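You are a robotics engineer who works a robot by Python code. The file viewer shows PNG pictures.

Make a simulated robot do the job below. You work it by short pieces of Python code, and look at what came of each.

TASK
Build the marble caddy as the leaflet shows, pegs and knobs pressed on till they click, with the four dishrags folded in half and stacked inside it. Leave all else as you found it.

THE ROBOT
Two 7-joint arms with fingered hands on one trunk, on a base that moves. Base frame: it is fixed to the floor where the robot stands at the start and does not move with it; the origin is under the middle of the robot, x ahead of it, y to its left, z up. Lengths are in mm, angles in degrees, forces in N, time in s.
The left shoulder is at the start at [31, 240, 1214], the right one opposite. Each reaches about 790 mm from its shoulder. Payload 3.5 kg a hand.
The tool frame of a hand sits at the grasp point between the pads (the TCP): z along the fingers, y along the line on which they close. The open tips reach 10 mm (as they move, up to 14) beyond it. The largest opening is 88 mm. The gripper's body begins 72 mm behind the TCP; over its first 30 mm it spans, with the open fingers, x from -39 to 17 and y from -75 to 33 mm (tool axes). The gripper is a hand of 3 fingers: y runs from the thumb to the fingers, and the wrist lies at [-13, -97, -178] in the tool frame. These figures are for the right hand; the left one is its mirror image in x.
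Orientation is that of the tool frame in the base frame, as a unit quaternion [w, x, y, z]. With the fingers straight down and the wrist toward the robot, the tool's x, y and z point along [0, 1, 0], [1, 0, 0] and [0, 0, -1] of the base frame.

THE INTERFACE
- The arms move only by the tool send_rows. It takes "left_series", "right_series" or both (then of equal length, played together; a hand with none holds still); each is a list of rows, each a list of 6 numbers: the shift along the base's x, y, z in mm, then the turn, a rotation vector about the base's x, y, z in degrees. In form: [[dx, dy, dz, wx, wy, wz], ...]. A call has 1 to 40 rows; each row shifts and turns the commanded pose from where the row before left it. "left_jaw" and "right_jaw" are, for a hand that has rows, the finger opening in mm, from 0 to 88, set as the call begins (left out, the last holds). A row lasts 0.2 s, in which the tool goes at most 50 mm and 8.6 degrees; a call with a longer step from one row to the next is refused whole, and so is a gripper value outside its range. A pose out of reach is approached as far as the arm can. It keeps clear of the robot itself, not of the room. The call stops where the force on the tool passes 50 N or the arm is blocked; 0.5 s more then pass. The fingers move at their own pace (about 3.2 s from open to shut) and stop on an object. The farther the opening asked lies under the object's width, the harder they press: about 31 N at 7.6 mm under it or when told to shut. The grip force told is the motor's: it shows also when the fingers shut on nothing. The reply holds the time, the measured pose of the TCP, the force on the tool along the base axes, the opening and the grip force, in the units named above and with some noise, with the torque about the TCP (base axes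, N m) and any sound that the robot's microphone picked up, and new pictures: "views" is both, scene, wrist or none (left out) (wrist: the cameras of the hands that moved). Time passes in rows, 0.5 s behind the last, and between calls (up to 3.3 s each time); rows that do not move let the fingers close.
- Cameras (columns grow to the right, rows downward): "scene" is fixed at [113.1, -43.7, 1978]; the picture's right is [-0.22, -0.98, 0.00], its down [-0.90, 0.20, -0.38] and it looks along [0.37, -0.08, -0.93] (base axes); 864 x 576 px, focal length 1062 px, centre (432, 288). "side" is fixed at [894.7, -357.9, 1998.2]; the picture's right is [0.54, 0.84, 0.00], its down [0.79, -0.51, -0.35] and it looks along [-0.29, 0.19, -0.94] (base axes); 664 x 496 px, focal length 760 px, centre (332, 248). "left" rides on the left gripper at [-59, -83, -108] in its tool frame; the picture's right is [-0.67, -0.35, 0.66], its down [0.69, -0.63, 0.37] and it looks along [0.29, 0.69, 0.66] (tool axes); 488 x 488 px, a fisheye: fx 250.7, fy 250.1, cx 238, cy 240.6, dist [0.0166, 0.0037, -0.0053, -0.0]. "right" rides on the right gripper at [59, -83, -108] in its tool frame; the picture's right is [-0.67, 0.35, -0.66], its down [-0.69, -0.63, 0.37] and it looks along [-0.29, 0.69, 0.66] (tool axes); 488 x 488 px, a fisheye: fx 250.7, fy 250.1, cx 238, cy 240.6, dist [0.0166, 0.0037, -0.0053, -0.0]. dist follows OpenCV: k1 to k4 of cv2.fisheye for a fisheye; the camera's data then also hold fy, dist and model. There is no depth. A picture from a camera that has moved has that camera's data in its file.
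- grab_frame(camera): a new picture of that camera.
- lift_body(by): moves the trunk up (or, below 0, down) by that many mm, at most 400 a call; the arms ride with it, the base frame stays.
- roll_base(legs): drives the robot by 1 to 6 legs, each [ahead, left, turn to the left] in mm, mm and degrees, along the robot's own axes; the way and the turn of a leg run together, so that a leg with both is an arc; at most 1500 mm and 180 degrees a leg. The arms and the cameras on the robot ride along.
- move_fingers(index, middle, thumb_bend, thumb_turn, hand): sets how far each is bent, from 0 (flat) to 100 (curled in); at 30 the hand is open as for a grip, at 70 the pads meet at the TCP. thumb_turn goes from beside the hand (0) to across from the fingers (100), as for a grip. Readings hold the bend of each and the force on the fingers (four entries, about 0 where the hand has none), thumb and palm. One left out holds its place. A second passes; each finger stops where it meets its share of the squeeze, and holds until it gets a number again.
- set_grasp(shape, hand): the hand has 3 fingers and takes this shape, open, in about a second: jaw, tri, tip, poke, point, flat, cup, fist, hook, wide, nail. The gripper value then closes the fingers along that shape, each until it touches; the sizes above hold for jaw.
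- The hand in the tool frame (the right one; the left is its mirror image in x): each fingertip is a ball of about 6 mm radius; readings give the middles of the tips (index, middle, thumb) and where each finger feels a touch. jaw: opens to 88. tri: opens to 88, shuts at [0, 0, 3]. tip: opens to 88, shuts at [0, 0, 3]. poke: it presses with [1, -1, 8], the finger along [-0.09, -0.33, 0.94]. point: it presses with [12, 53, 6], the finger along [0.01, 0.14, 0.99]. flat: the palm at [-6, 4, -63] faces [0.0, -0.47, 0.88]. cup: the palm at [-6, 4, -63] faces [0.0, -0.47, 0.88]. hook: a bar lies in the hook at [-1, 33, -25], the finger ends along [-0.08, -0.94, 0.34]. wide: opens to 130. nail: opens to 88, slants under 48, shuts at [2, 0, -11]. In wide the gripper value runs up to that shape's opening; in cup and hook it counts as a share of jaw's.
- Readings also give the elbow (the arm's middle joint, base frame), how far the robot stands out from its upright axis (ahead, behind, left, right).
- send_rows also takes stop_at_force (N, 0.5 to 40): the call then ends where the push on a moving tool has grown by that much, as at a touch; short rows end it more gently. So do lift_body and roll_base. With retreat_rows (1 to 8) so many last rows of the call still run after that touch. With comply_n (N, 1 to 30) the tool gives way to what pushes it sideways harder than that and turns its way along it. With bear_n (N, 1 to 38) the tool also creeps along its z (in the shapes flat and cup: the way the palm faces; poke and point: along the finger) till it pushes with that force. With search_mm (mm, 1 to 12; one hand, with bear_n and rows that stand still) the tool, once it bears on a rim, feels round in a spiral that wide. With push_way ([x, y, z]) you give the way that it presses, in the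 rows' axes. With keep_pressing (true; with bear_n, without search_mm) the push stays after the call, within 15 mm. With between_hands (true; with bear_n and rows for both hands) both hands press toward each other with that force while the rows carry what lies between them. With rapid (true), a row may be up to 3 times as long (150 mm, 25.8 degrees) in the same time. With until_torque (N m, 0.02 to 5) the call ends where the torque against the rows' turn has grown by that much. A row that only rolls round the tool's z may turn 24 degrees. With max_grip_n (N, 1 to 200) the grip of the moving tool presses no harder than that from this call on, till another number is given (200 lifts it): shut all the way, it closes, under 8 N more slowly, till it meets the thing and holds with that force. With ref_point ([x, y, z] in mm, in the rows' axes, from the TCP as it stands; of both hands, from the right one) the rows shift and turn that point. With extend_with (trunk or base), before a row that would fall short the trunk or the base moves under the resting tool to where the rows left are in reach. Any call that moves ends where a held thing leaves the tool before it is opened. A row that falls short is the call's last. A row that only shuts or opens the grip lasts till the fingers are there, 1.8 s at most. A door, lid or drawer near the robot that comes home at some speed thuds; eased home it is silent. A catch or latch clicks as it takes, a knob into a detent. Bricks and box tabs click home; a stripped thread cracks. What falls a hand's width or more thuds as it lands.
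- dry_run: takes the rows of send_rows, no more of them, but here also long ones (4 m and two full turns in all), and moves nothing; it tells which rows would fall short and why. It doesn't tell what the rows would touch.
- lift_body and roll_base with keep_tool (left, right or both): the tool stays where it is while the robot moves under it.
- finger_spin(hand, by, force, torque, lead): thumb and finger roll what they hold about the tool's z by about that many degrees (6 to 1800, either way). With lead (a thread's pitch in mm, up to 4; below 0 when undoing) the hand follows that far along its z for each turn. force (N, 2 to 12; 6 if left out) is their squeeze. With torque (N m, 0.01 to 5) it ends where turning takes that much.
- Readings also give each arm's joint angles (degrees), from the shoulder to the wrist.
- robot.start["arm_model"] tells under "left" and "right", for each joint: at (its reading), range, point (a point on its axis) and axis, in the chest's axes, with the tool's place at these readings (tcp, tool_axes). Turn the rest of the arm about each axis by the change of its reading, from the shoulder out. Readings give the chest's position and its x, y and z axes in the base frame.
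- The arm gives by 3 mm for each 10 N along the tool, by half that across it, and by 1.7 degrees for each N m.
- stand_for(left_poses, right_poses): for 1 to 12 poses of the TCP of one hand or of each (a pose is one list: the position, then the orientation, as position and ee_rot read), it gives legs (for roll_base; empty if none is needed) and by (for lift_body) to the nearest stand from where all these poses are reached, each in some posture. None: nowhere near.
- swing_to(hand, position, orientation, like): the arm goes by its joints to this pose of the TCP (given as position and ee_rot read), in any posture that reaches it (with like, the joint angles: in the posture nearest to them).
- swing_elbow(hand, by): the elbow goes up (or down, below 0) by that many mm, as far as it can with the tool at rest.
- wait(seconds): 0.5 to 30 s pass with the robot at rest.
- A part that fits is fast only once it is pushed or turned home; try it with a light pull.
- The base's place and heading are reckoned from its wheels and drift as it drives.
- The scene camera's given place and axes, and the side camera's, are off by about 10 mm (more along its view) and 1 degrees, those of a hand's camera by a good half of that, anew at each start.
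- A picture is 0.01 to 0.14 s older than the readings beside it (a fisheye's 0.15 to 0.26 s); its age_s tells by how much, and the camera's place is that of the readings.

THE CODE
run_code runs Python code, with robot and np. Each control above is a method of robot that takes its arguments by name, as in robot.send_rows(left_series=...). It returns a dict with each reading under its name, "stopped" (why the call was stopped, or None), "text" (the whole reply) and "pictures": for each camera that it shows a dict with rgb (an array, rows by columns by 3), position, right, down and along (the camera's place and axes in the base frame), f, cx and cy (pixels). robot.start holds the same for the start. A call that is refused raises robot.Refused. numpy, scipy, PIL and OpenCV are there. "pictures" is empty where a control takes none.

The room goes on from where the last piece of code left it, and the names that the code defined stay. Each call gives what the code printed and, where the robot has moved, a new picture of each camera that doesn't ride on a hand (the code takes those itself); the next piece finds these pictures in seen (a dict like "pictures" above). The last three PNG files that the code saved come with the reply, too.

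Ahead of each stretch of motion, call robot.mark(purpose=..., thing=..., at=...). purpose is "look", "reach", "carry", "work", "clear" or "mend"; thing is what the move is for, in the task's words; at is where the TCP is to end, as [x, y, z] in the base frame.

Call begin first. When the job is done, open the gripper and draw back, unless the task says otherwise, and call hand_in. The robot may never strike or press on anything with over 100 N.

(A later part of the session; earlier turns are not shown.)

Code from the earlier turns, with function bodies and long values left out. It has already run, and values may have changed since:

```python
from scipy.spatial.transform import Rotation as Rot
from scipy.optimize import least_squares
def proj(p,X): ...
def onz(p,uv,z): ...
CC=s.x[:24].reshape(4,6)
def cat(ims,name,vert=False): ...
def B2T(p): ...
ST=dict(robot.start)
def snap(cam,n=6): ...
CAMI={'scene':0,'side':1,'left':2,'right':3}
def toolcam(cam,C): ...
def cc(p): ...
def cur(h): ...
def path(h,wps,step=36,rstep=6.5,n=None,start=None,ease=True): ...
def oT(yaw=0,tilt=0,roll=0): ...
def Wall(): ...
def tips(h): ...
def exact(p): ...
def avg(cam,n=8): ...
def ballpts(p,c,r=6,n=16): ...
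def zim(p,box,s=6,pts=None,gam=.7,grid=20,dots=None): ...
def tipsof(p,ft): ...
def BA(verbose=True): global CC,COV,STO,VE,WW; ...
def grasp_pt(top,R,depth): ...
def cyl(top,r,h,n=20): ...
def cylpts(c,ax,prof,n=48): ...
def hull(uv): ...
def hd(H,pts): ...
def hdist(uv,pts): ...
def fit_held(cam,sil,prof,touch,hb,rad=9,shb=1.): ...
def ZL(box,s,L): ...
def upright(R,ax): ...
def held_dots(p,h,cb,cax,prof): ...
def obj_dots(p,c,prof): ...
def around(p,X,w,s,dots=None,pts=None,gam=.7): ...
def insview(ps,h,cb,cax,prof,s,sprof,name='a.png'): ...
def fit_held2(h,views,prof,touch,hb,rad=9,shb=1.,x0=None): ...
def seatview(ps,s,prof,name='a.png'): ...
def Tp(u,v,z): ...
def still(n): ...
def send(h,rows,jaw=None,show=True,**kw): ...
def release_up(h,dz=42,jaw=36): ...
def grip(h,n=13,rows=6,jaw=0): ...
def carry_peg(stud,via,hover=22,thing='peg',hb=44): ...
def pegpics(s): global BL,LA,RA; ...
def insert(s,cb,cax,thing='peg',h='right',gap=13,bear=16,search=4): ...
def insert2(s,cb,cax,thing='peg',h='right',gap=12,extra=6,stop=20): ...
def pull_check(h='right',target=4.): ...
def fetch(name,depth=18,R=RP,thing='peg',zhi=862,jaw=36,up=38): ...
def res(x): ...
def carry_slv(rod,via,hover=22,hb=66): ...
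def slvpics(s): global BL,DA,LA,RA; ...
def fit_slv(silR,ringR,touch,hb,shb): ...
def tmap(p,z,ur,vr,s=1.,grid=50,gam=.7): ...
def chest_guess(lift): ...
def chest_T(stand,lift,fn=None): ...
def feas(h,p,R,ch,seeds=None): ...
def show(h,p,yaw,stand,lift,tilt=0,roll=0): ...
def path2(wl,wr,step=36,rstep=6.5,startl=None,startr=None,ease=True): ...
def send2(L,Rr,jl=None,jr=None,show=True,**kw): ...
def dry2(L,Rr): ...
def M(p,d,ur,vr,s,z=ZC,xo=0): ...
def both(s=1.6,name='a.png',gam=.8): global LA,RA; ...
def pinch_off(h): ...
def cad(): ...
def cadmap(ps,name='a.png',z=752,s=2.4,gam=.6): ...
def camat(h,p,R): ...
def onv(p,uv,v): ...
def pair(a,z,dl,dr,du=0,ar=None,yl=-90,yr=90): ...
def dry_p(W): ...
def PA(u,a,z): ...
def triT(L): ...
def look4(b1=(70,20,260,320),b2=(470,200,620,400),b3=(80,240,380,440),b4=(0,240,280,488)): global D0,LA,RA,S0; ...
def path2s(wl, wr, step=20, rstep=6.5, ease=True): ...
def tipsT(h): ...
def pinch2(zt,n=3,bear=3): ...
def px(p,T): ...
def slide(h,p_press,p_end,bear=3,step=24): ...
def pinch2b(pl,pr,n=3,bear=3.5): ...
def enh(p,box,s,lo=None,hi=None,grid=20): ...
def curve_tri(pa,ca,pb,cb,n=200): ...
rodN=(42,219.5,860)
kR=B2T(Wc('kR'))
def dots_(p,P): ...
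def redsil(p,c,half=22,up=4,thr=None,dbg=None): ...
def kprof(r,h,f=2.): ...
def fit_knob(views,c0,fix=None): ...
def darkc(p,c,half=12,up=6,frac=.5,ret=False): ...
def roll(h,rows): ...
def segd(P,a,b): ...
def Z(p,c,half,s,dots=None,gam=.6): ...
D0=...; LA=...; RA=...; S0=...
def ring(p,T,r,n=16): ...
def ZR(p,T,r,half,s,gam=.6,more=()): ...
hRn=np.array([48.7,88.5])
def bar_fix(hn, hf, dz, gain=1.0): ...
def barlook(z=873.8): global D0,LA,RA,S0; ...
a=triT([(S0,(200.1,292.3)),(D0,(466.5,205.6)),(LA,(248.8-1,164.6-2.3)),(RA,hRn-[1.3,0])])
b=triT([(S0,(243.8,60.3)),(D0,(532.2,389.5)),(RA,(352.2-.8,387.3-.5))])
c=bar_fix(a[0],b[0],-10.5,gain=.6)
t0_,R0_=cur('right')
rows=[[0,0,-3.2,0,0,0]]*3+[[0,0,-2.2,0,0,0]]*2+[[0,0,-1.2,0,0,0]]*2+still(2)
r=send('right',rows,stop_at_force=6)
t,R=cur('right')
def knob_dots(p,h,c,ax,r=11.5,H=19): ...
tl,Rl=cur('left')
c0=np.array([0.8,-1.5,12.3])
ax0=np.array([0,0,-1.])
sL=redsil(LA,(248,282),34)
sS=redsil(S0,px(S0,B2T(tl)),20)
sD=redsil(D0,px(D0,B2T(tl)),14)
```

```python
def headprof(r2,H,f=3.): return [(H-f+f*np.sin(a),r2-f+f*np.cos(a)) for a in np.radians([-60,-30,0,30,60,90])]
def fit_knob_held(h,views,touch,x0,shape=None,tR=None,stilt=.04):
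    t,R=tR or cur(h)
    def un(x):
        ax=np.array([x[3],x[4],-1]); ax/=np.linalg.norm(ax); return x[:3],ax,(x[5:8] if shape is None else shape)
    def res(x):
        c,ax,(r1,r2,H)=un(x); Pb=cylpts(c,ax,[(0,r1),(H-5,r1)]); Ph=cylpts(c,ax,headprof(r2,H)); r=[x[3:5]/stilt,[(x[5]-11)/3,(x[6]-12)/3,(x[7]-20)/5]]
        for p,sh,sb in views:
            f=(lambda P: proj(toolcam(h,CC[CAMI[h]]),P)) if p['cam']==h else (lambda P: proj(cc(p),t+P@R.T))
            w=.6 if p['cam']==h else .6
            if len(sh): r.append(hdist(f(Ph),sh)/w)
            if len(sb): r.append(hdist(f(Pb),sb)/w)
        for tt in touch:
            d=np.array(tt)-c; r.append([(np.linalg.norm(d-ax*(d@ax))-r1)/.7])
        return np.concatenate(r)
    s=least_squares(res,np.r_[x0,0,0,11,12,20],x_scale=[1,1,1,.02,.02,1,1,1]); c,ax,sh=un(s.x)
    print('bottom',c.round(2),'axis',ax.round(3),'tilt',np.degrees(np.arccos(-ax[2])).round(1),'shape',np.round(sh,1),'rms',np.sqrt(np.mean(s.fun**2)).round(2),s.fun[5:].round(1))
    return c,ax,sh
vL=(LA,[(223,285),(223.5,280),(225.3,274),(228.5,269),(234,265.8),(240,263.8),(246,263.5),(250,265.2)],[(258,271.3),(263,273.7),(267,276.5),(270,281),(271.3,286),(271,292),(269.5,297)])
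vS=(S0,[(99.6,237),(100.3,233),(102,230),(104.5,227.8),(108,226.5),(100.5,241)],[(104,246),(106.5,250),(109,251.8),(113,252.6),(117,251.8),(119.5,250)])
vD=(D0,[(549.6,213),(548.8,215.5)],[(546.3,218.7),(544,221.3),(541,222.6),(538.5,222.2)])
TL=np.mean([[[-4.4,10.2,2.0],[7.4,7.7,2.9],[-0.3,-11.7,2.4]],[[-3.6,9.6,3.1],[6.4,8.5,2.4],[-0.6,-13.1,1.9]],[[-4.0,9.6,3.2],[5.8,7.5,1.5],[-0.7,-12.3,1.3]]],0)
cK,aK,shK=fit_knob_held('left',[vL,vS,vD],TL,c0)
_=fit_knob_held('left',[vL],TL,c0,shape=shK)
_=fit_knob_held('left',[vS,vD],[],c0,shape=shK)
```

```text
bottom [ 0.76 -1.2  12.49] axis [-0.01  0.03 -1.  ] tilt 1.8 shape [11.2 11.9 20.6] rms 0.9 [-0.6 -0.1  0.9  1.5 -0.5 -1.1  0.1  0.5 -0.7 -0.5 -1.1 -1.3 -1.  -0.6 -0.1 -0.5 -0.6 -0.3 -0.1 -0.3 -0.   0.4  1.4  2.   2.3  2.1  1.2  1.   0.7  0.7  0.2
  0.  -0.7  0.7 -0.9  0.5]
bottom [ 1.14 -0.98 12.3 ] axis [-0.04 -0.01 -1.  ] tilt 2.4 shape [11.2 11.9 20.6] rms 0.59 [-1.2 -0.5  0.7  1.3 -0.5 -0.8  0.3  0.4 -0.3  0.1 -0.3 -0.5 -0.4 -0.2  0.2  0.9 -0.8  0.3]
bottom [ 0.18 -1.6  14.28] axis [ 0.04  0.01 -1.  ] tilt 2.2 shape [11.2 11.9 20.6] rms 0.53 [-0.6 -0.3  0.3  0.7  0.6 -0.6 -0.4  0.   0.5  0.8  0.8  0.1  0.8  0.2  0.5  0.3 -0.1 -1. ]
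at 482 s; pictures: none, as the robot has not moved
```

```python
cK=np.array([.7,-1.25,12.7]); RKN=oT(-90); RKR=oT(25)
tN=Tp(42,219.5,860+22)-RKN@cK
L=path('left',[(Tp(62,265,903),RKN),(tN,RKN)],14,6)
gR=Tp(289.5,44.6,742.5)-RKR@np.array([-1,-1,0]); p0,R0=cur('right')
R_=still(2)+path('right',[(p0+[0,0,26],R0),(Tp(225,170,888),oT(70)),(Tp(272,80,860),oT(35)),(gR+[0,0,60],RKR),(gR+[0,0,32],RKR)],28,6.5)
n=max(len(L),len(R_)); L=still(n-len(L))+L if False else L+still(n-len(L)); R_=R_+still(n-len(R_))
d=dry2(L,R_); print(n,d)
HP=np.array([[5,24,9],[-9,24,9],[0,-24,9],[-24,45,-35],[20,45,-35],[0,-45,-35],[-39,33,-75],[-39,33,-100],[-39,-75,-75],[17,-75,-75],[-58,-97,-178],[59,-83,-108]],float)
for i,(b,Rb) in enumerate(roll('right',R_)):
    Hr=np.array([B2T(b+Rb@x) for x in HP])
    print(i,B2T(b).round(),'leaflet edge',segd(Hr,np.array([275,3,736.]),np.array([425,3,994.])).min().round(),'peg',segd(Hr,np.array([271.6,129,750.]),np.array([271.6,129,812.])).min().round(),'bar',segd(Hr,np.array([30,219,845.]),np.array([365,218,845.])).min().round())
```

```text
18 ['every row is in reach', 'left fingertips at the last pose, as now bent (base frame): [[595.0, 84.0, 891.0], [608.0, 82.0, 891.0], [609.0, 110.0, 892.0]]']
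0 [198. 221. 850.] leaflet edge 192.0 peg 105.0 bar 22.0
1 [198. 221. 850.] leaflet edge 192.0 peg 105.0 bar 22.0
2 [198. 221. 850.] leaflet edge 192.0 peg 105.0 bar 22.0
3 [198. 221. 863.] leaflet edge 197.0 peg 109.0 bar 23.0
4 [198. 221. 877.] leaflet edge 202.0 peg 115.0 bar 32.0
5 [203. 210. 883.] leaflet edge 194.0 peg 110.0 bar 33.0
6 [213. 192. 886.] leaflet edge 182.0 peg 99.0 bar 33.0
7 [223. 173. 888.] leaflet edge 171.0 peg 90.0 bar 40.0
8 [231. 158. 887.] leaflet edge 164.0 peg 84.0 bar 49.0
9 [239. 143. 885.] leaflet edge 158.0 peg 72.0 bar 61.0
10 [247. 128. 881.] leaflet edge 149.0 peg 62.0 bar 74.0
11 [255. 113. 876.] leaflet edge 134.0 peg 56.0 bar 87.0
12 [262.  98. 870.] leaflet edge 114.0 peg 51.0 bar 96.0
13 [270.  85. 863.] leaflet edge 94.0 peg 51.0 bar 105.0
14 [277.  70. 852.] leaflet edge 73.0 peg 57.0 bar 115.0
15 [285.  55. 831.] leaflet edge 48.0 peg 68.0 bar 126.0
16 [290.  46. 806.] leaflet edge 30.0 peg 74.0 bar 135.0
17 [290.  46. 786.] leaflet edge 24.0 peg 69.0 bar 137.0
18 [290.  46. 774.] leaflet edge 22.0 peg 68.0 bar 140.0
at 482 s; pictures: scene, side
```

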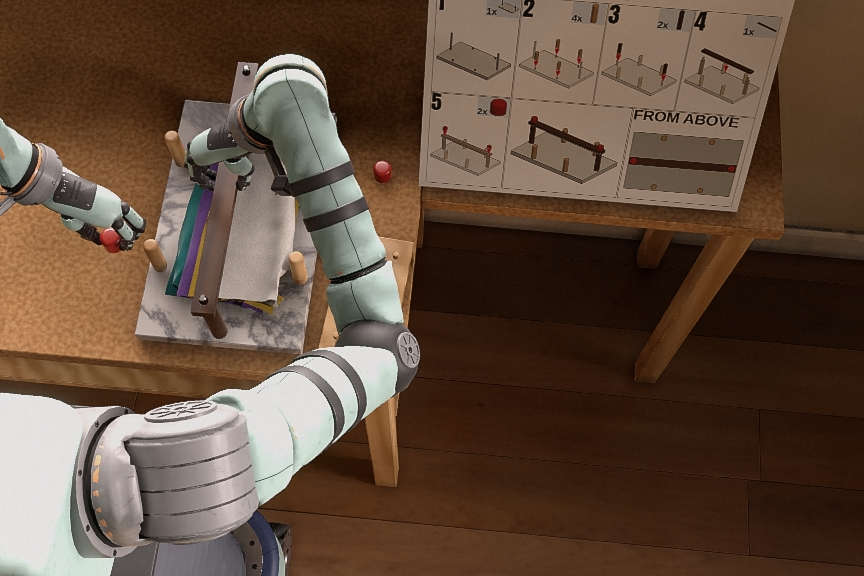

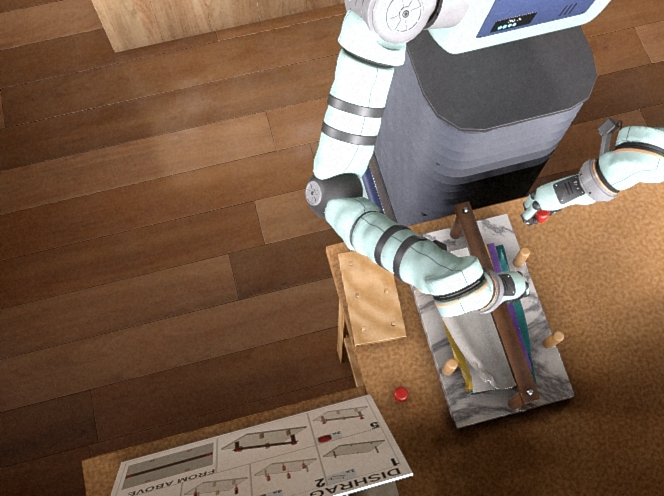

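```python
RKR=oT(32); gR=Tp(289.5,44.6,742.5)-RKR@np.array([-1,-1,0]); p0,R0=cur('right')
L=path('left',[(Tp(62,265,903),RKN),(tN,RKN)],11,6)
R_=still(2)+path('right',[(p0+[0,0,26],R0),(Tp(225,170,888),oT(72)),(Tp(272,80,858),oT(40)),(gR+[0,0,60],RKR),(gR+[0,0,32],RKR)],28,6.5)
n=max(len(L),len(R_)); L=L+still(n-len(L)); R_=R_+still(n-len(R_))
d=dry2(L,R_); print(n,d)
if 'every row' in d[0]:
    robot.mark(purpose='reach',thing='second red knob (right hand); first knob to the near rod (left hand)',at=gR.round().tolist())
    r=send2(L,R_,None,36)
    S0=snap('scene',8); D0=snap('side',8); RA=snap('right',8); LA=snap('left',8)
    cat([zim(LA,(200,230,340,370),6,gam=.6,dots=list(knob_dots(LA,'left',cK,ax0,11.3,20.6))+ring(LA,rodN,3.8)+ring(LA,(42,219.5,850),4.8)),zim(RA,(100,180,340,420),3.5,gam=.6,dots=proj(cc(RA),cylpts(Tp(289.5,44.6,729.5),np.array([0,0,1.]),[(0,11.3),(17,11.9)],24)))],'a.png')
```

```text
17 ['every row is in reach', 'left fingertips at the last pose, as now bent (base frame): [[595.0, 84.0, 891.0], [608.0, 82.0, 891.0], [608.0, 110.0, 892.0]]']
t 486.7 stopped: None ["left joints allow a turn about the tool's z of: [110.0, -90.0]", "right joints allow a turn about the tool's z of: [100.0, -70.0]"]
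  left pos [602.3, 95.3, 894.7] T [ 41.1 219.  894.7] F [-0.6, 2.5, -2.6] M [-0.4, 0.0, 0.13] gap 13.9 grip 15.0
  right pos [784.2, -146.4, 774.3] T [289.7  46.6 774.3] F [0.5, -2.3, -0.3] M [0.18, 0.08, -0.12] gap 35.4 grip 0.1
  elbows [  87.  601. 1036.] [-68.  -3. 885.] q [83.6, 17.4, -67.6, 107.4, 87.3, -74.1, 35.1] [33.0, 32.2, 6.9, 83.7, 75.6, -91.7, -3.3]
at 487 s; pictures: scene, side, a.png
```

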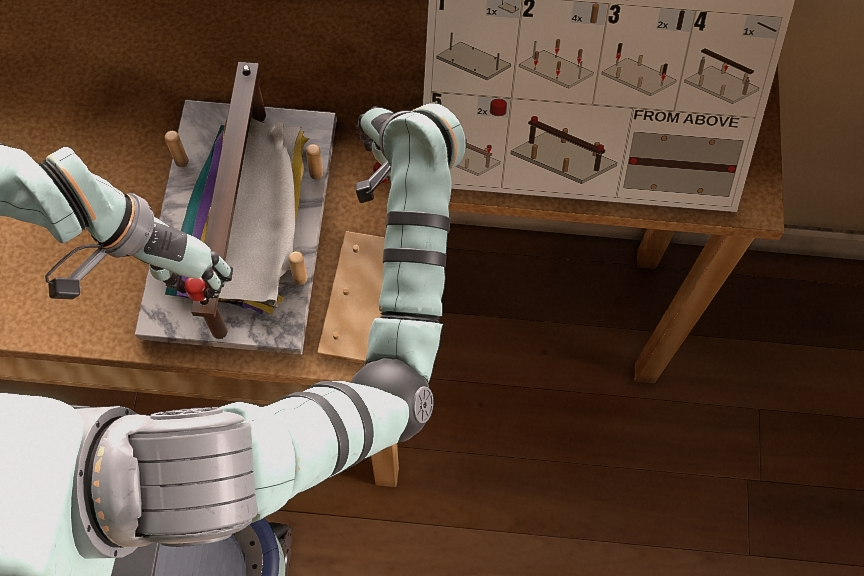

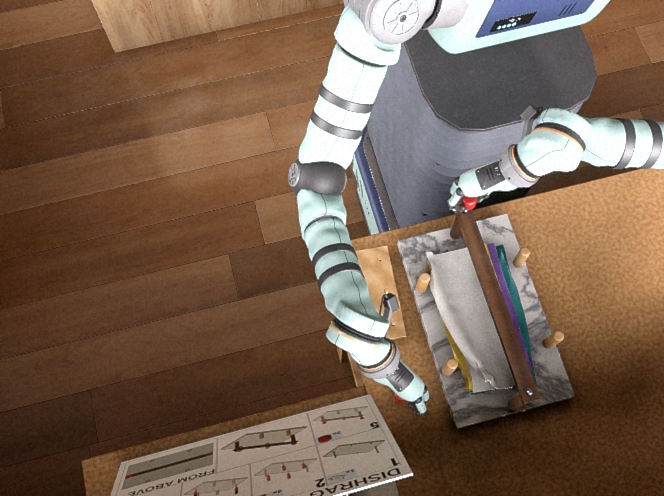

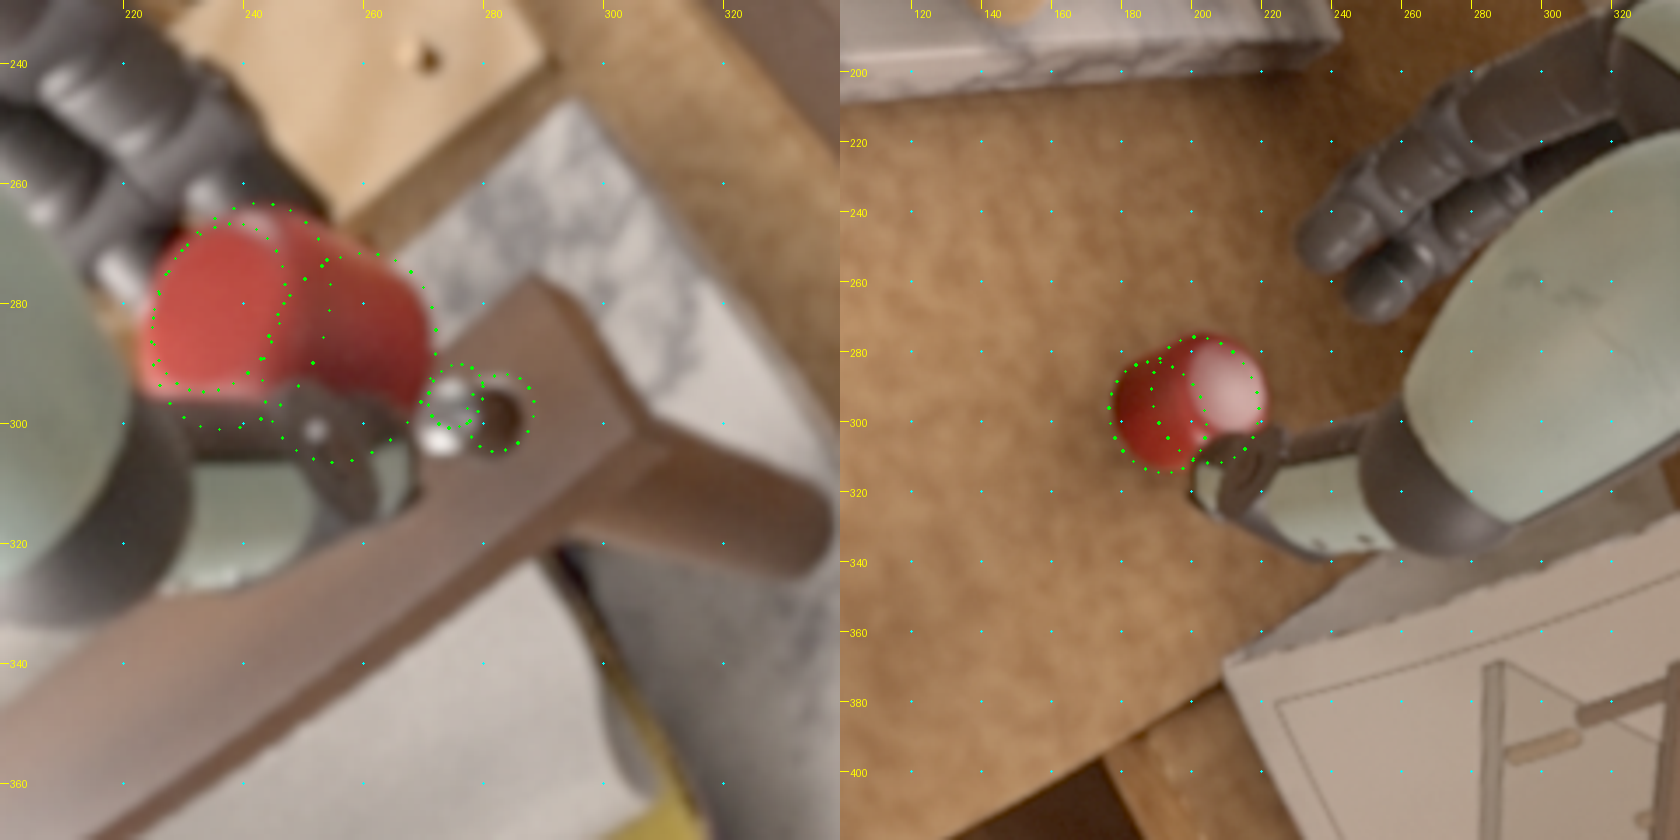

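```python
tl,Rl=cur('left'); kb=B2T(tl+Rl@cK); print('knob bottom',kb, Rot.from_matrix(Rl@RKN.T).as_rotvec(degrees=True).round(2))
def kd2(p,h,c,ax=ax0):
    t,R=cur(h); P=np.vstack([cylpts(c,ax,[(0,11.2)],28),cylpts(c,ax,[(17.6,11.9),(20.6,8.9)],28)]); return list(proj(cc(p),t+P@R.T))
cat([zim(LA,(255,280,300,320),14,gam=.7,grid=10,dots=ring(LA,rodN,3.2)+ring(LA,(42,219.5,858.8),4)+ring(LA,(42,219.5,850),4)),zim(S0,(178,272,218,312),14,gam=.6,grid=10,dots=kd2(S0,'left',cK)),zim(D0,(455,190,483,218),20,gam=.7,grid=10,dots=kd2(D0,'left',cK))],'a.png')
cat([zim(LA,(255,280,300,320),14,gam=.7,grid=10),zim(S0,(178,272,218,312),14,gam=.6,grid=10),zim(D0,(455,190,483,218),20,gam=.7,grid=10)],'b.png')
cat([zim(LA,(215,255,285,320),12,gam=.7,grid=10,dots=kd2(LA,'left',cK))],'c.png')
```

```text
knob bottom [ 41.81 220.18 881.99] [-0.21  0.15 -0.12]
at 487 s; pictures: a.png, b.png, c.png
```

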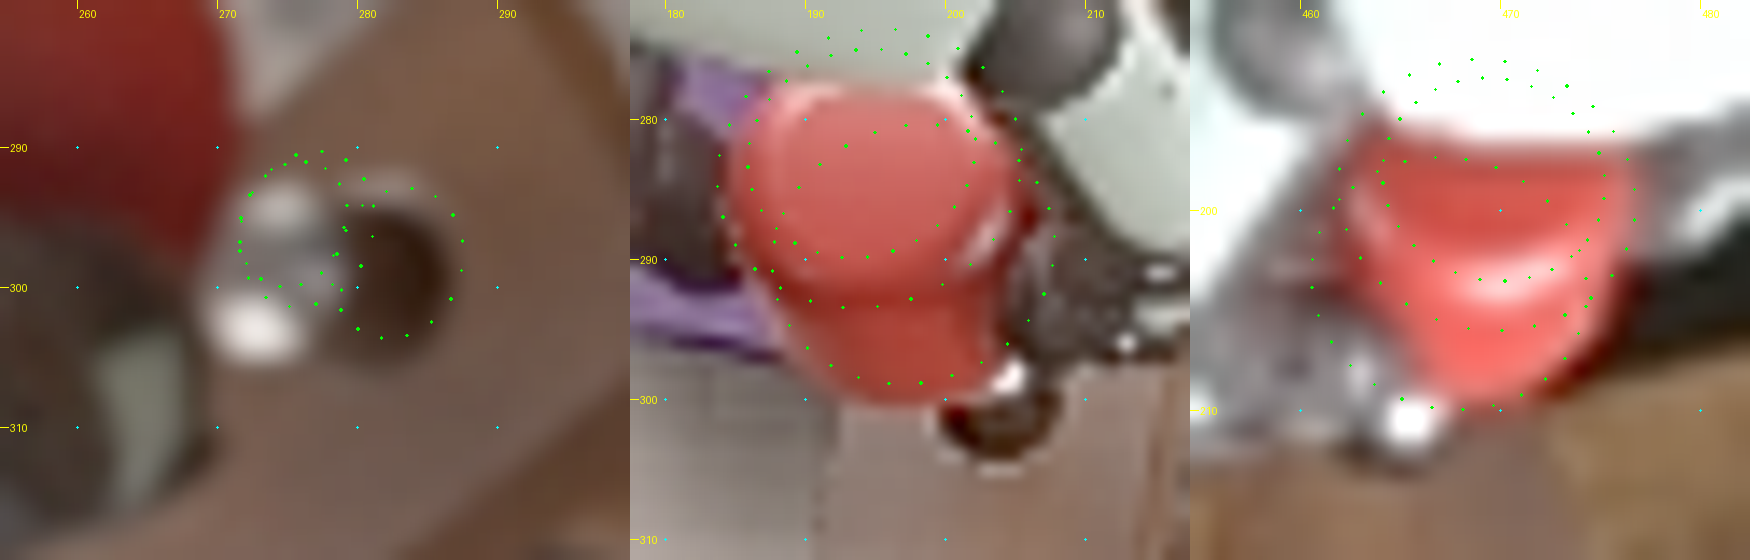

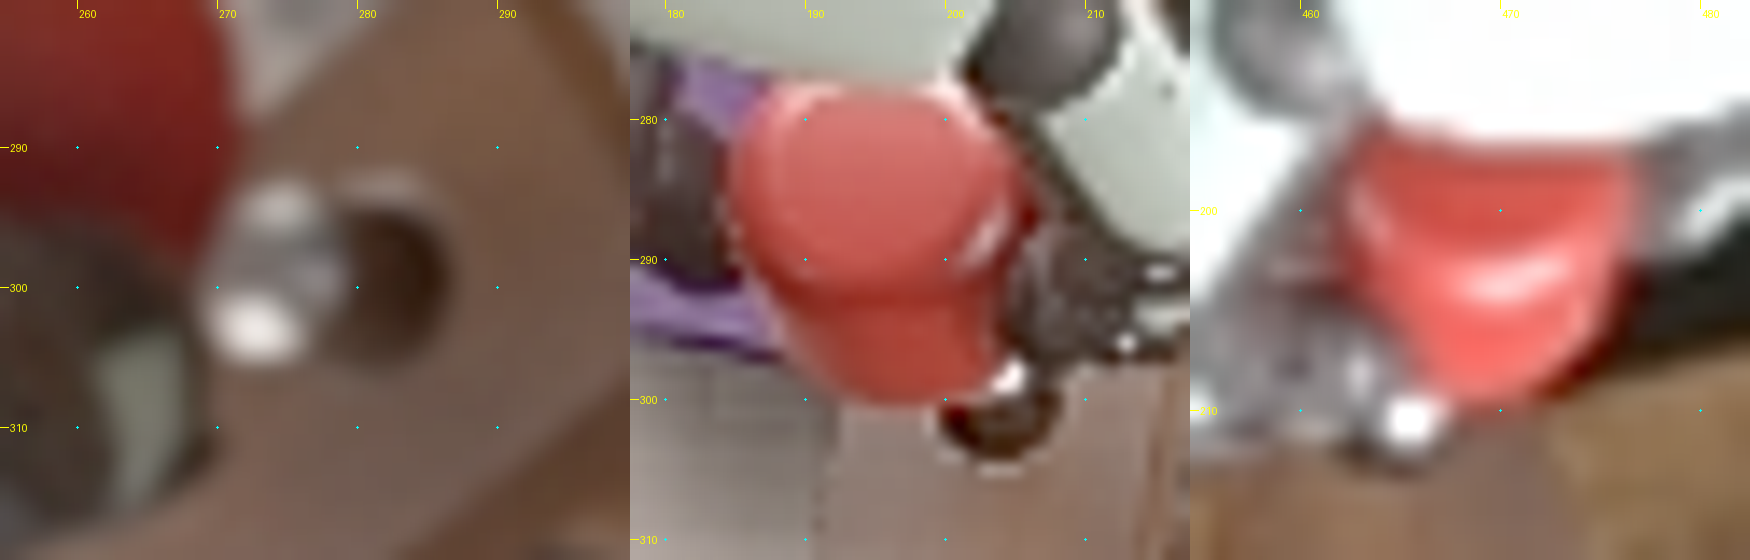

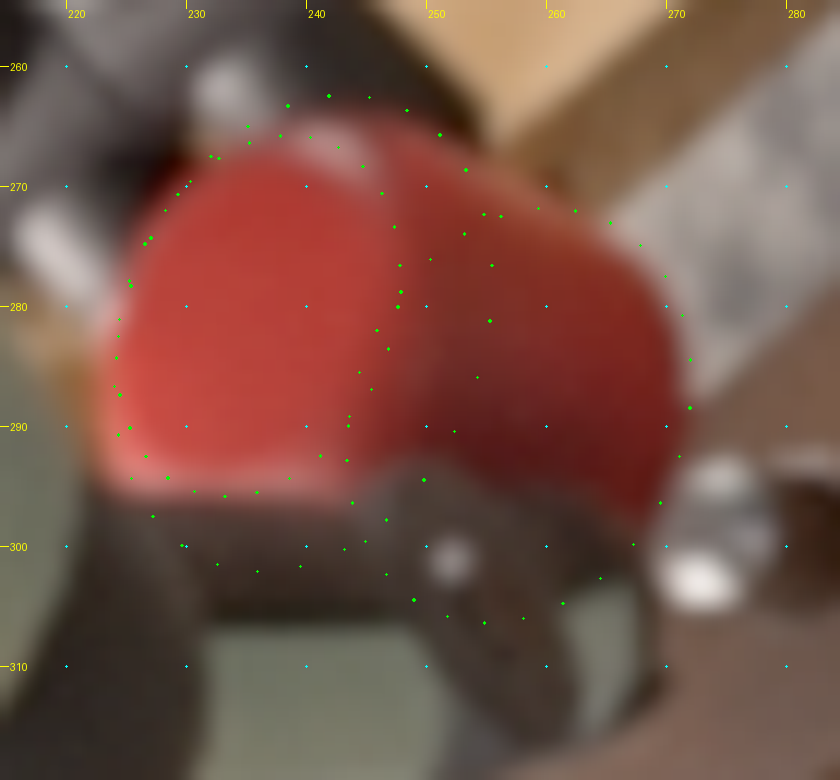

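```python
vS=(S0,[(184.3,284),(184.8,287.5),(185.2,281),(187,278.6),(205.5,286.5)],[(188,293.5),(190,297),(192.5,299.3),(196,300.4),(199,300.2),(202,298.8)])
vD=(D0,[(477,199.5),(476.6,202),(462.3,198)],[(475.2,205.5),(473.5,208),(471,209.8),(468.5,210.3)])
c1,a1,_=fit_knob_held('left',[vS,vD],[],cK,shape=shK,stilt=.015); print('fixed cams: bottom',B2T(tl+Rl@c1).round(2))
vL=(LA,[(222.7,287),(223.3,281),(225.2,274.5),(228.5,269.5),(234,266),(240,264),(246,263.8),(250,265.3)],[(258,270.8),(263,273.7),(267,276.5),(270,281),(271.3,286),(271,292),(269.5,297)])
TL2=(TL*3+np.array(ST['left_touch']))/4
c2,a2_,_=fit_knob_held('left',[vL],TL2,cK,shape=shK,stilt=.015); print('left cam: bottom',B2T(tl+Rl@c2).round(2))
print('rod in left cam',[B2T(onz(cc(LA),(274.2,299),z)).round(2) for z in (858.5,859.5,860.5)],'hole',B2T(onz(cc(LA),(281,299.8),850)).round(2))
print('plate corner',B2T(onz(cc(LA),(295.5,245.5),749.7)).round(1))
s=redsil(RA,(199,294),34); print(fit_knob([(RA,s[~((s[:,0]>198)&(s[:,1]>280))])],kR,fix=(11.5,20.5)))
```

```text
bottom [ 0.7  -1.78 16.7 ] axis [ 0.  0. -1.] tilt 0.2 shape [11.2 11.9 20.6] rms 0.45 [-0.1 -0.9 -0.1 -0.3  0.2 -0.3 -0.2  0.3  0.4  0.2 -0.5  0.8  0.2 -0.3  1.   0.3 -0.5 -0.9]
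fixed cams: bottom [ 41.81 220.7  877.99]
bottom [ 0.97 -0.93 12.48] axis [-0.01  0.   -1.  ] tilt 0.7 shape [11.2 11.9 20.6] rms 0.6 [-0.7 -0.5  0.5  0.8 -0.7 -0.9  0.3  1.1  0.4 -0.3 -0.7 -0.8 -0.5 -0.2  0.2  0.9 -0.9  0.2]
left cam: bottom [ 42.07 219.86 882.22]
rod in left cam [array([ 44.7 , 220.14, 858.5 ]), array([ 44.3 , 220.72, 859.5 ]), array([ 43.89, 221.3 , 860.5 ])] hole [ 43.82 219.48 850.  ]
plate corner [ 28.  119.  749.7]
(array([291.14,  44.9 ,  11.  ,  19.  ]), np.float64(0.2))
at 487 s; pictures: none, as the robot has not moved
```

```python
tl,Rl=cur('left'); dl=Tp(1.2,0,0)-Tp(0,0,0)
gR=Tp(290.4,44.8,742.3)-RKR@np.array([-1,-1,0])
L,R_=path2s([(tl+dl+[0,0,-19],Rl)],[(gR,RKR)],step=9)
robot.mark(purpose='work',thing='red knob (near rod)',at=(tl+dl-[0,0,32]).round().tolist())
r=send2(L,R_); e=tl+dl+[0,0,-19]-cur('left')[0]; print('err left',e.round(2),'right',(gR-cur('right')[0]).round(2),ST['right_touch'])
z0=cur('left')[0][2]
rows=[[float(.7*e[0]),float(.7*e[1]),-1.5,0,0,0]]+[[0,0,-1.4,0,0,0]]*4+still(2)
r=send('left',rows,stop_at_force=7); print('went',(cur('left')[0][2]-z0).round(2),'knob bottom',B2T(cur('left')[0]+cur('left')[1]@cK).round(1),ST['left_touch'],r.get('left_mean force'))
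LA=snap('left',5); S0=snap('scene',5); D0=snap('side',5)
cat([zim(LA,(215,250,315,330),7,gam=.7,grid=10,dots=kd2(LA,'left',cK)),zim(S0,(178,272,228,322),11.2,gam=.6,grid=10),zim(D0,(450,190,485,225),16,gam=.7,grid=10)],'a.png')
```

```text
t 488.2 stopped: None ["left joints allow a turn about the tool's z of: [110.0, -90.0]", "right joints allow a turn about the tool's z of: [100.0, -60.0]"]
  left pos [603.3, 94.7, 875.0] T [ 42.3 218.7 875. ] F [-1.1, 0.4, -1.3] M [-0.2, -0.08, 0.11] gap 14.3 grip 15.0
  right pos [785.4, -147.7, 741.6] T [291.3  45.8 741.6] F [0.0, -1.1, 0.0] M [0.13, 0.08, -0.21] gap 35.4 grip 0.0
  elbows [  83.  601. 1023.] [-69.   9. 877.] q [81.2, 16.9, -69.0, 106.3, 84.7, -72.7, 33.4] [32.7, 29.6, 7.3, 79.0, 72.1, -87.7, -8.9]
err left [0.14 0.22 0.7 ] right [-0.39  0.56  0.7 ] [[6.1, 12.6, 3.6], [-9.6, 11.5, 3.2], [0.7, -14.1, 2.4]]
t 489.7 stopped: None ["left joints allow a turn about the tool's z of: [110.0, -90.0]"]
  left pos [603.4, 94.6, 868.2] T [ 42.4 218.7 868.2] F [0.1, 2.4, -1.0] M [-0.55, 0.0, 0.13] gap 14.3 grip 15.0
went -6.8 knob bottom [ 43.1 219.9 855.5] [[-3.3, 8.8, 3.0], [6.8, 7.9, 2.9], [-0.6, -12.2, 1.0]] [0.68, 1.27, -1.85]
at 490 s; pictures: scene, side, a.png
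```

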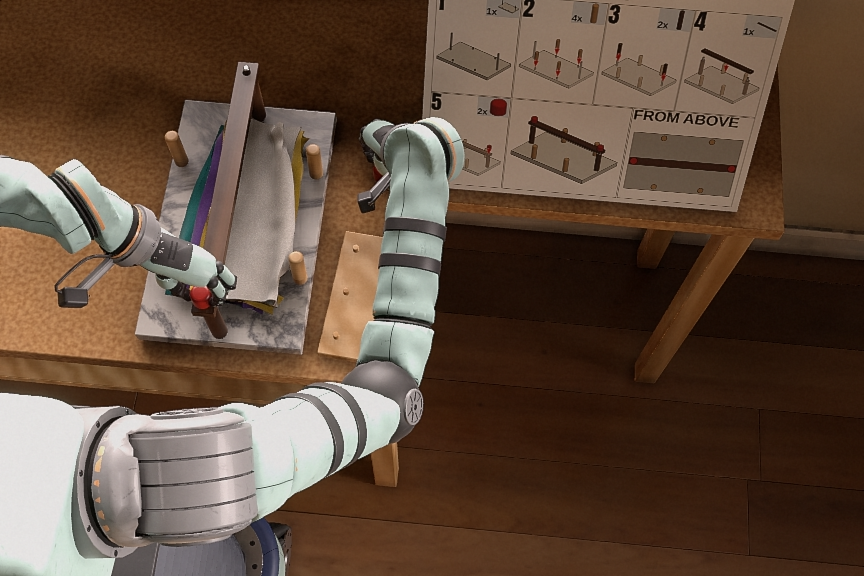

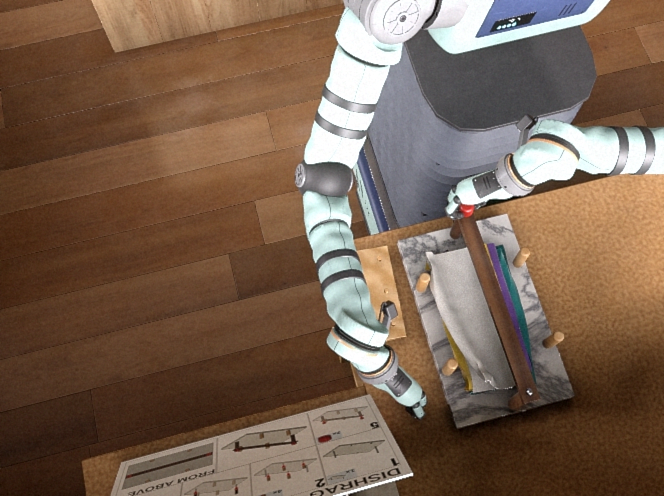

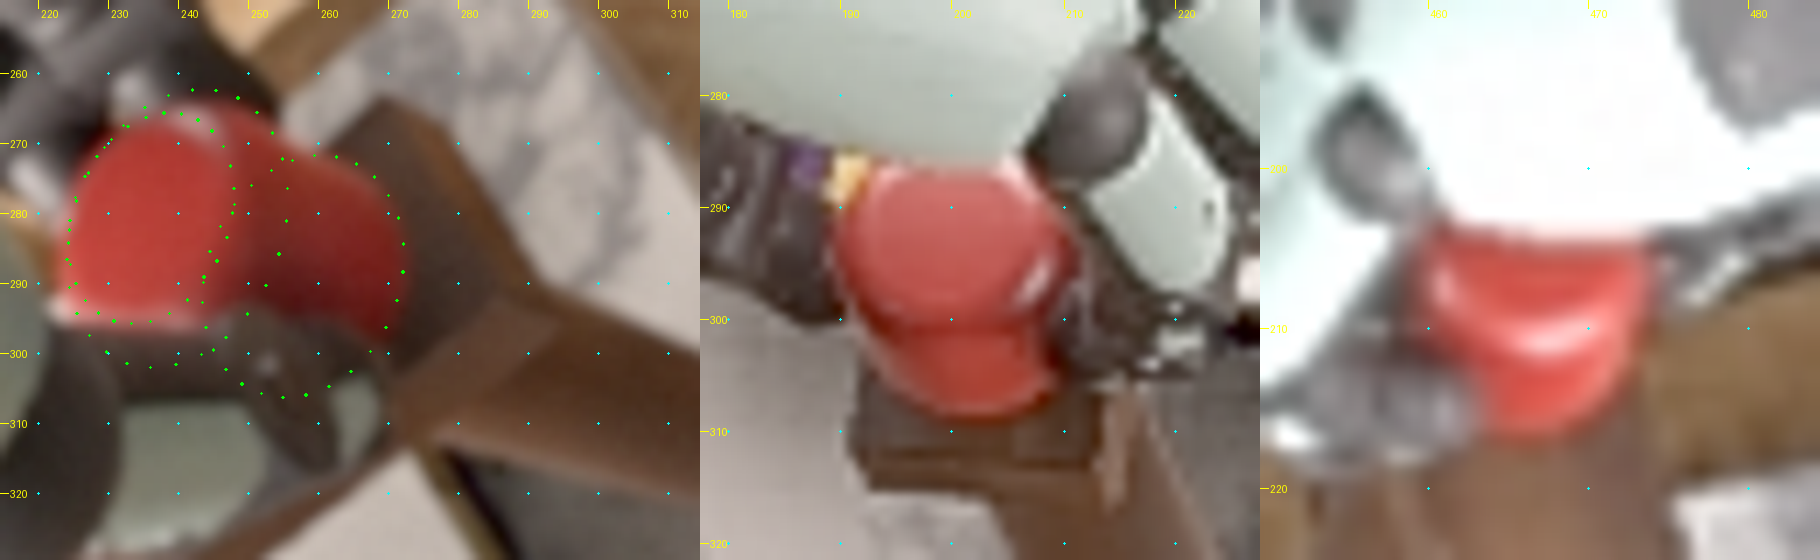

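```python
z0=cur('left')[0][2]
r=send('left',[[0,0,-1.8,0,0,0]]*6+still(1),stop_at_force=20)
print('went',(cur('left')[0][2]-z0).round(2),'knob bottom',B2T(cur('left')[0]+cur('left')[1]@cK).round(1),ST['left_touch'],ST['left_finger forces'])
print([l for l in r['text'].split('\n') if 'heard' in l or 'sound' in l])
LA=snap('left',5); S0=snap('scene',5); D0=snap('side',5)
cat([zim(LA,(215,250,315,330),7,gam=.7,grid=10,dots=kd2(LA,'left',cK)),zim(S0,(178,272,228,322),11.2,gam=.6,grid=10),zim(D0,(450,190,485,225),16,gam=.7,grid=10)],'a.png')
```

```text
t 491.4 stopped: None ["left joints allow a turn about the tool's z of: [100.0, -90.0]", 'heard: snap']
  left pos [603.5, 94.0, 863.0] T [ 42.7 218.1 863. ] F [0.9, -1.3, 12.4] M [-0.15, 0.2, 0.0] gap 15.3 grip 14.7
went -5.2 knob bottom [ 43.4 219.3 850.3] [[-4.0, 9.4, 2.8], [7.3, 7.8, 3.0], [-0.7, -13.4, 2.3]] [13.3, 5.3, 0.1, 0.0, 15.4, 0.0]
['heard: snap']
at 491 s; pictures: scene, side, a.png
```

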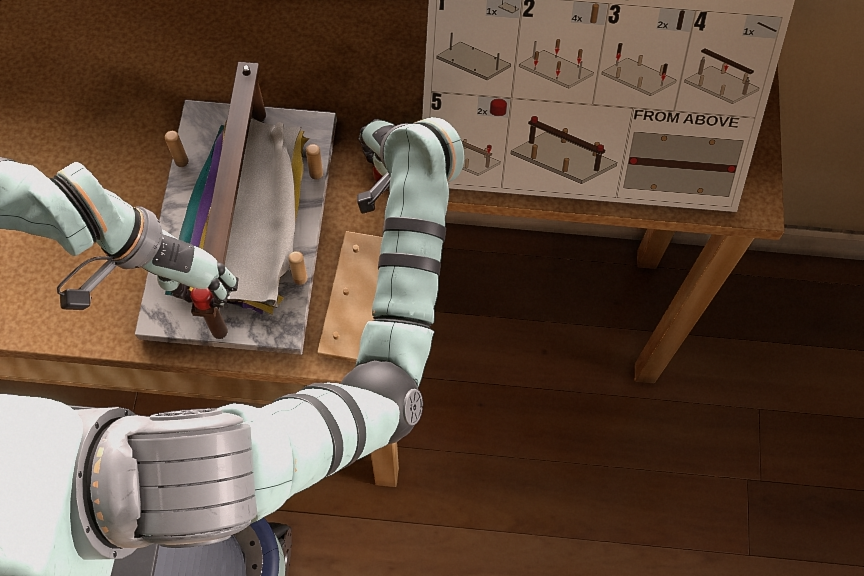

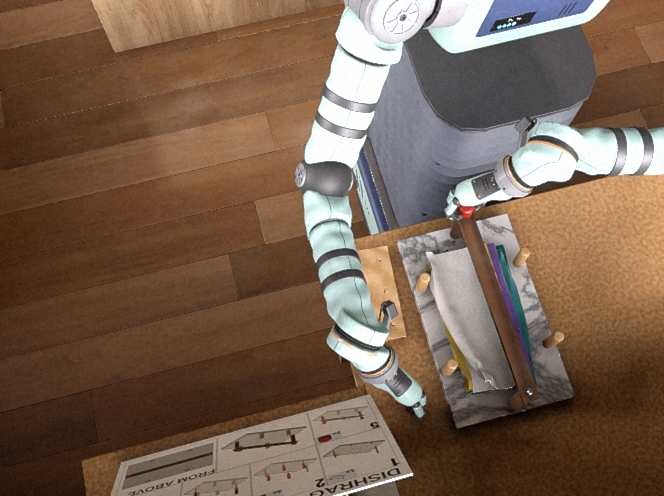

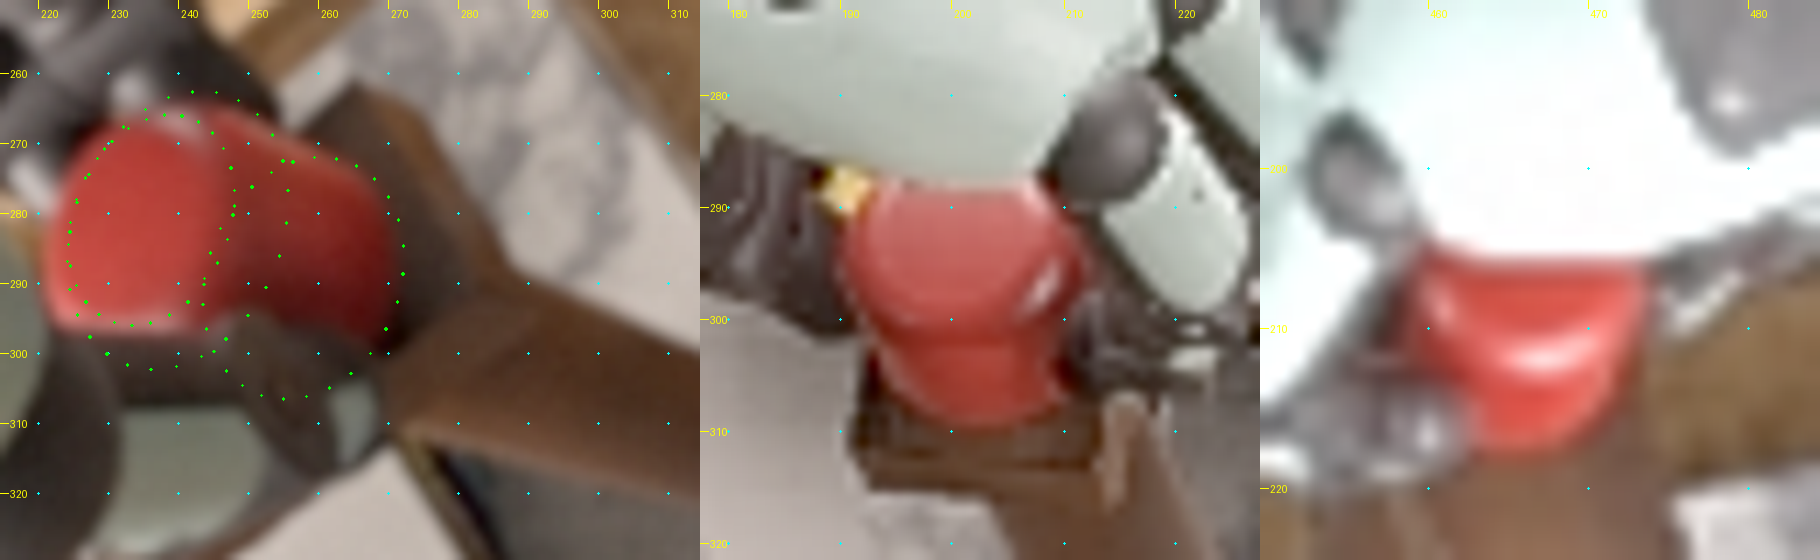

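```python
f=pull_check('left',target=6.)
print(ST['left_touch'],ST['left_finger forces'],B2T(cur('left')[0]).round(1))
LA=snap('left',5); S0=snap('scene',5); D0=snap('side',5)
cat([zim(LA,(215,250,315,330),7,gam=.7,grid=10,dots=kd2(LA,'left',cK)),zim(S0,(178,272,228,322),11.2,gam=.6,grid=10),zim(D0,(450,190,485,225),16,gam=.7,grid=10)],'a.png')
```

```text
pull: rose 1.9 of 8.6 force 12.4 -> [0.05, -1.01, -4.2] None
[[-3.7, 10.0, 2.4], [7.4, 7.7, 3.0], [0.3, -13.2, 1.2]] [12.6, 4.8, 0.0, 0.1, 13.6, 0.1] [ 42.7 218.4 864.9]
at 493 s; pictures: scene, side, a.png
```

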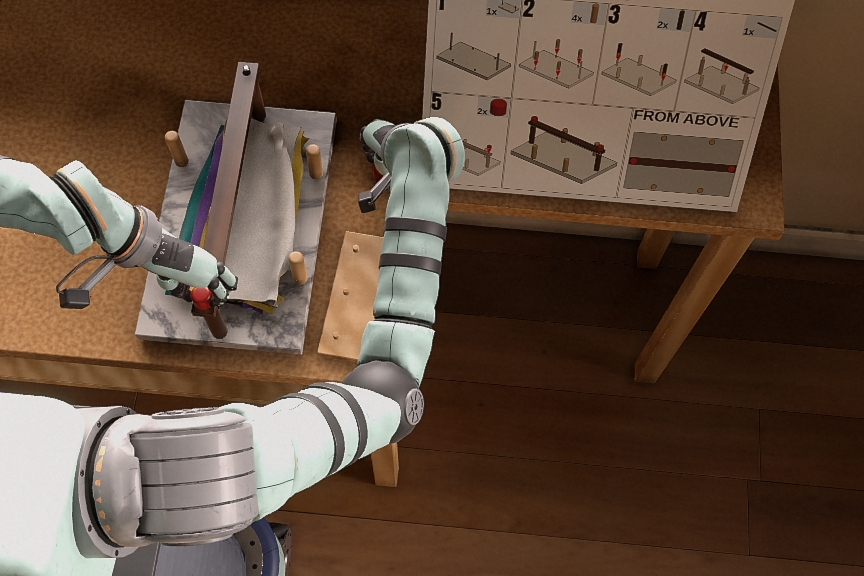

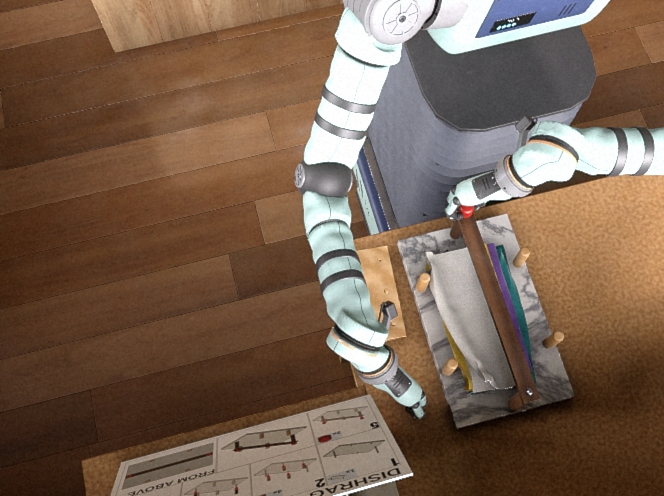

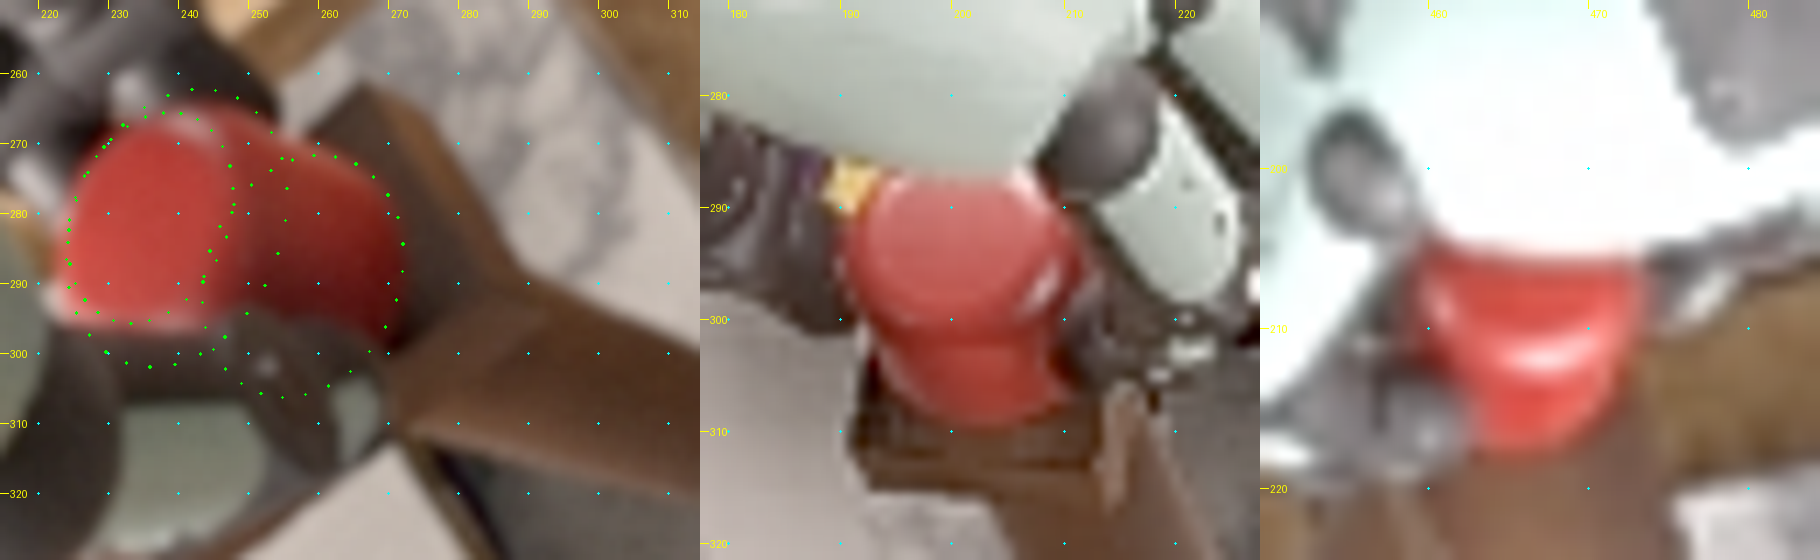

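```python
pl,Rl=cur('left'); e=(gR-cur('right')[0])
L=[[0,0,-1.2,0,0,0]]+still(2)+path('left',[(pl+[0,0,32],Rl),(Tp(45,290,925),oT(-82)),(Tp(70,430,945),oT(-60))],26,6)
R_=[[float(.7*e[0]),float(.7*e[1]),float(e[2]),0,0,0]]+still(len(L)-1)
d=dry2(L,R_); print(len(L),d)
if 'every row' in d[0]:
    robot.mark(purpose='clear',thing='red knob (near rod); right hand grips the second knob',at=Tp(70,430,945).round().tolist())
    r=send2(L,R_,40,0,max_grip_n=15)
    print(ST['right_touch'],ST['right_finger forces'],ST['right_fingertips'])
    RA=snap('right',8); LA=snap('left',4); S0=snap('scene',5); D0=snap('side',5)
    cat([zim(RA,(180,245,280,335),8,gam=.7,grid=10,dots=kd2(RA,'right',np.array([-1,-1,12.5]))),zim(S0,(178,272,228,322),11.2,gam=.6,grid=10),zim(D0,(445,190,485,230),14,gam=.7,grid=10)],'a.png')
```

```text
16 ['every row is in reach', 'left fingertips at the last pose, as now bent (base frame): [[695.0, 275.0, 942.0], [707.0, 278.0, 942.0], [693.0, 303.0, 943.0]]']
t 496.2 stopped: None ["left joints allow a turn about the tool's z of: [110.0, -10.0]", "right joints allow a turn about the tool's z of: [160.0, -70.0]"]
  left pos [696.4, 287.7, 944.7] T [ 70.  431.2 944.7] F [0.5, 1.5, -1.4] M [-0.28, 0.11, -0.1] gap 40.5 grip 0.0
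  right pos [785.5, -146.6, 742.4] T [291.   46.8 742.4] F [0.0, -1.4, -0.5] M [0.07, 0.15, -0.24] gap 14.6 grip 13.1
  elbows [  31.  806. 1094.] [-69.   9. 878.] q [77.2, 59.7, -57.7, 140.8, 89.4, -79.3, 62.3] [32.6, 29.6, 7.2, 79.0, 72.1, -87.7, -8.8]
[[3.0, 9.0, 3.3], [-7.8, 9.5, 2.3], [-1.5, -13.0, 0.5]] [9.5, 5.2, 0.1, 0.0, 13.0, 0.0] [[3.8, 11.4, 3.8], [-10.1, 11.8, 3.4], [-1.7, -16.1, 2.9]]
at 496 s; pictures: scene, side, a.png
```

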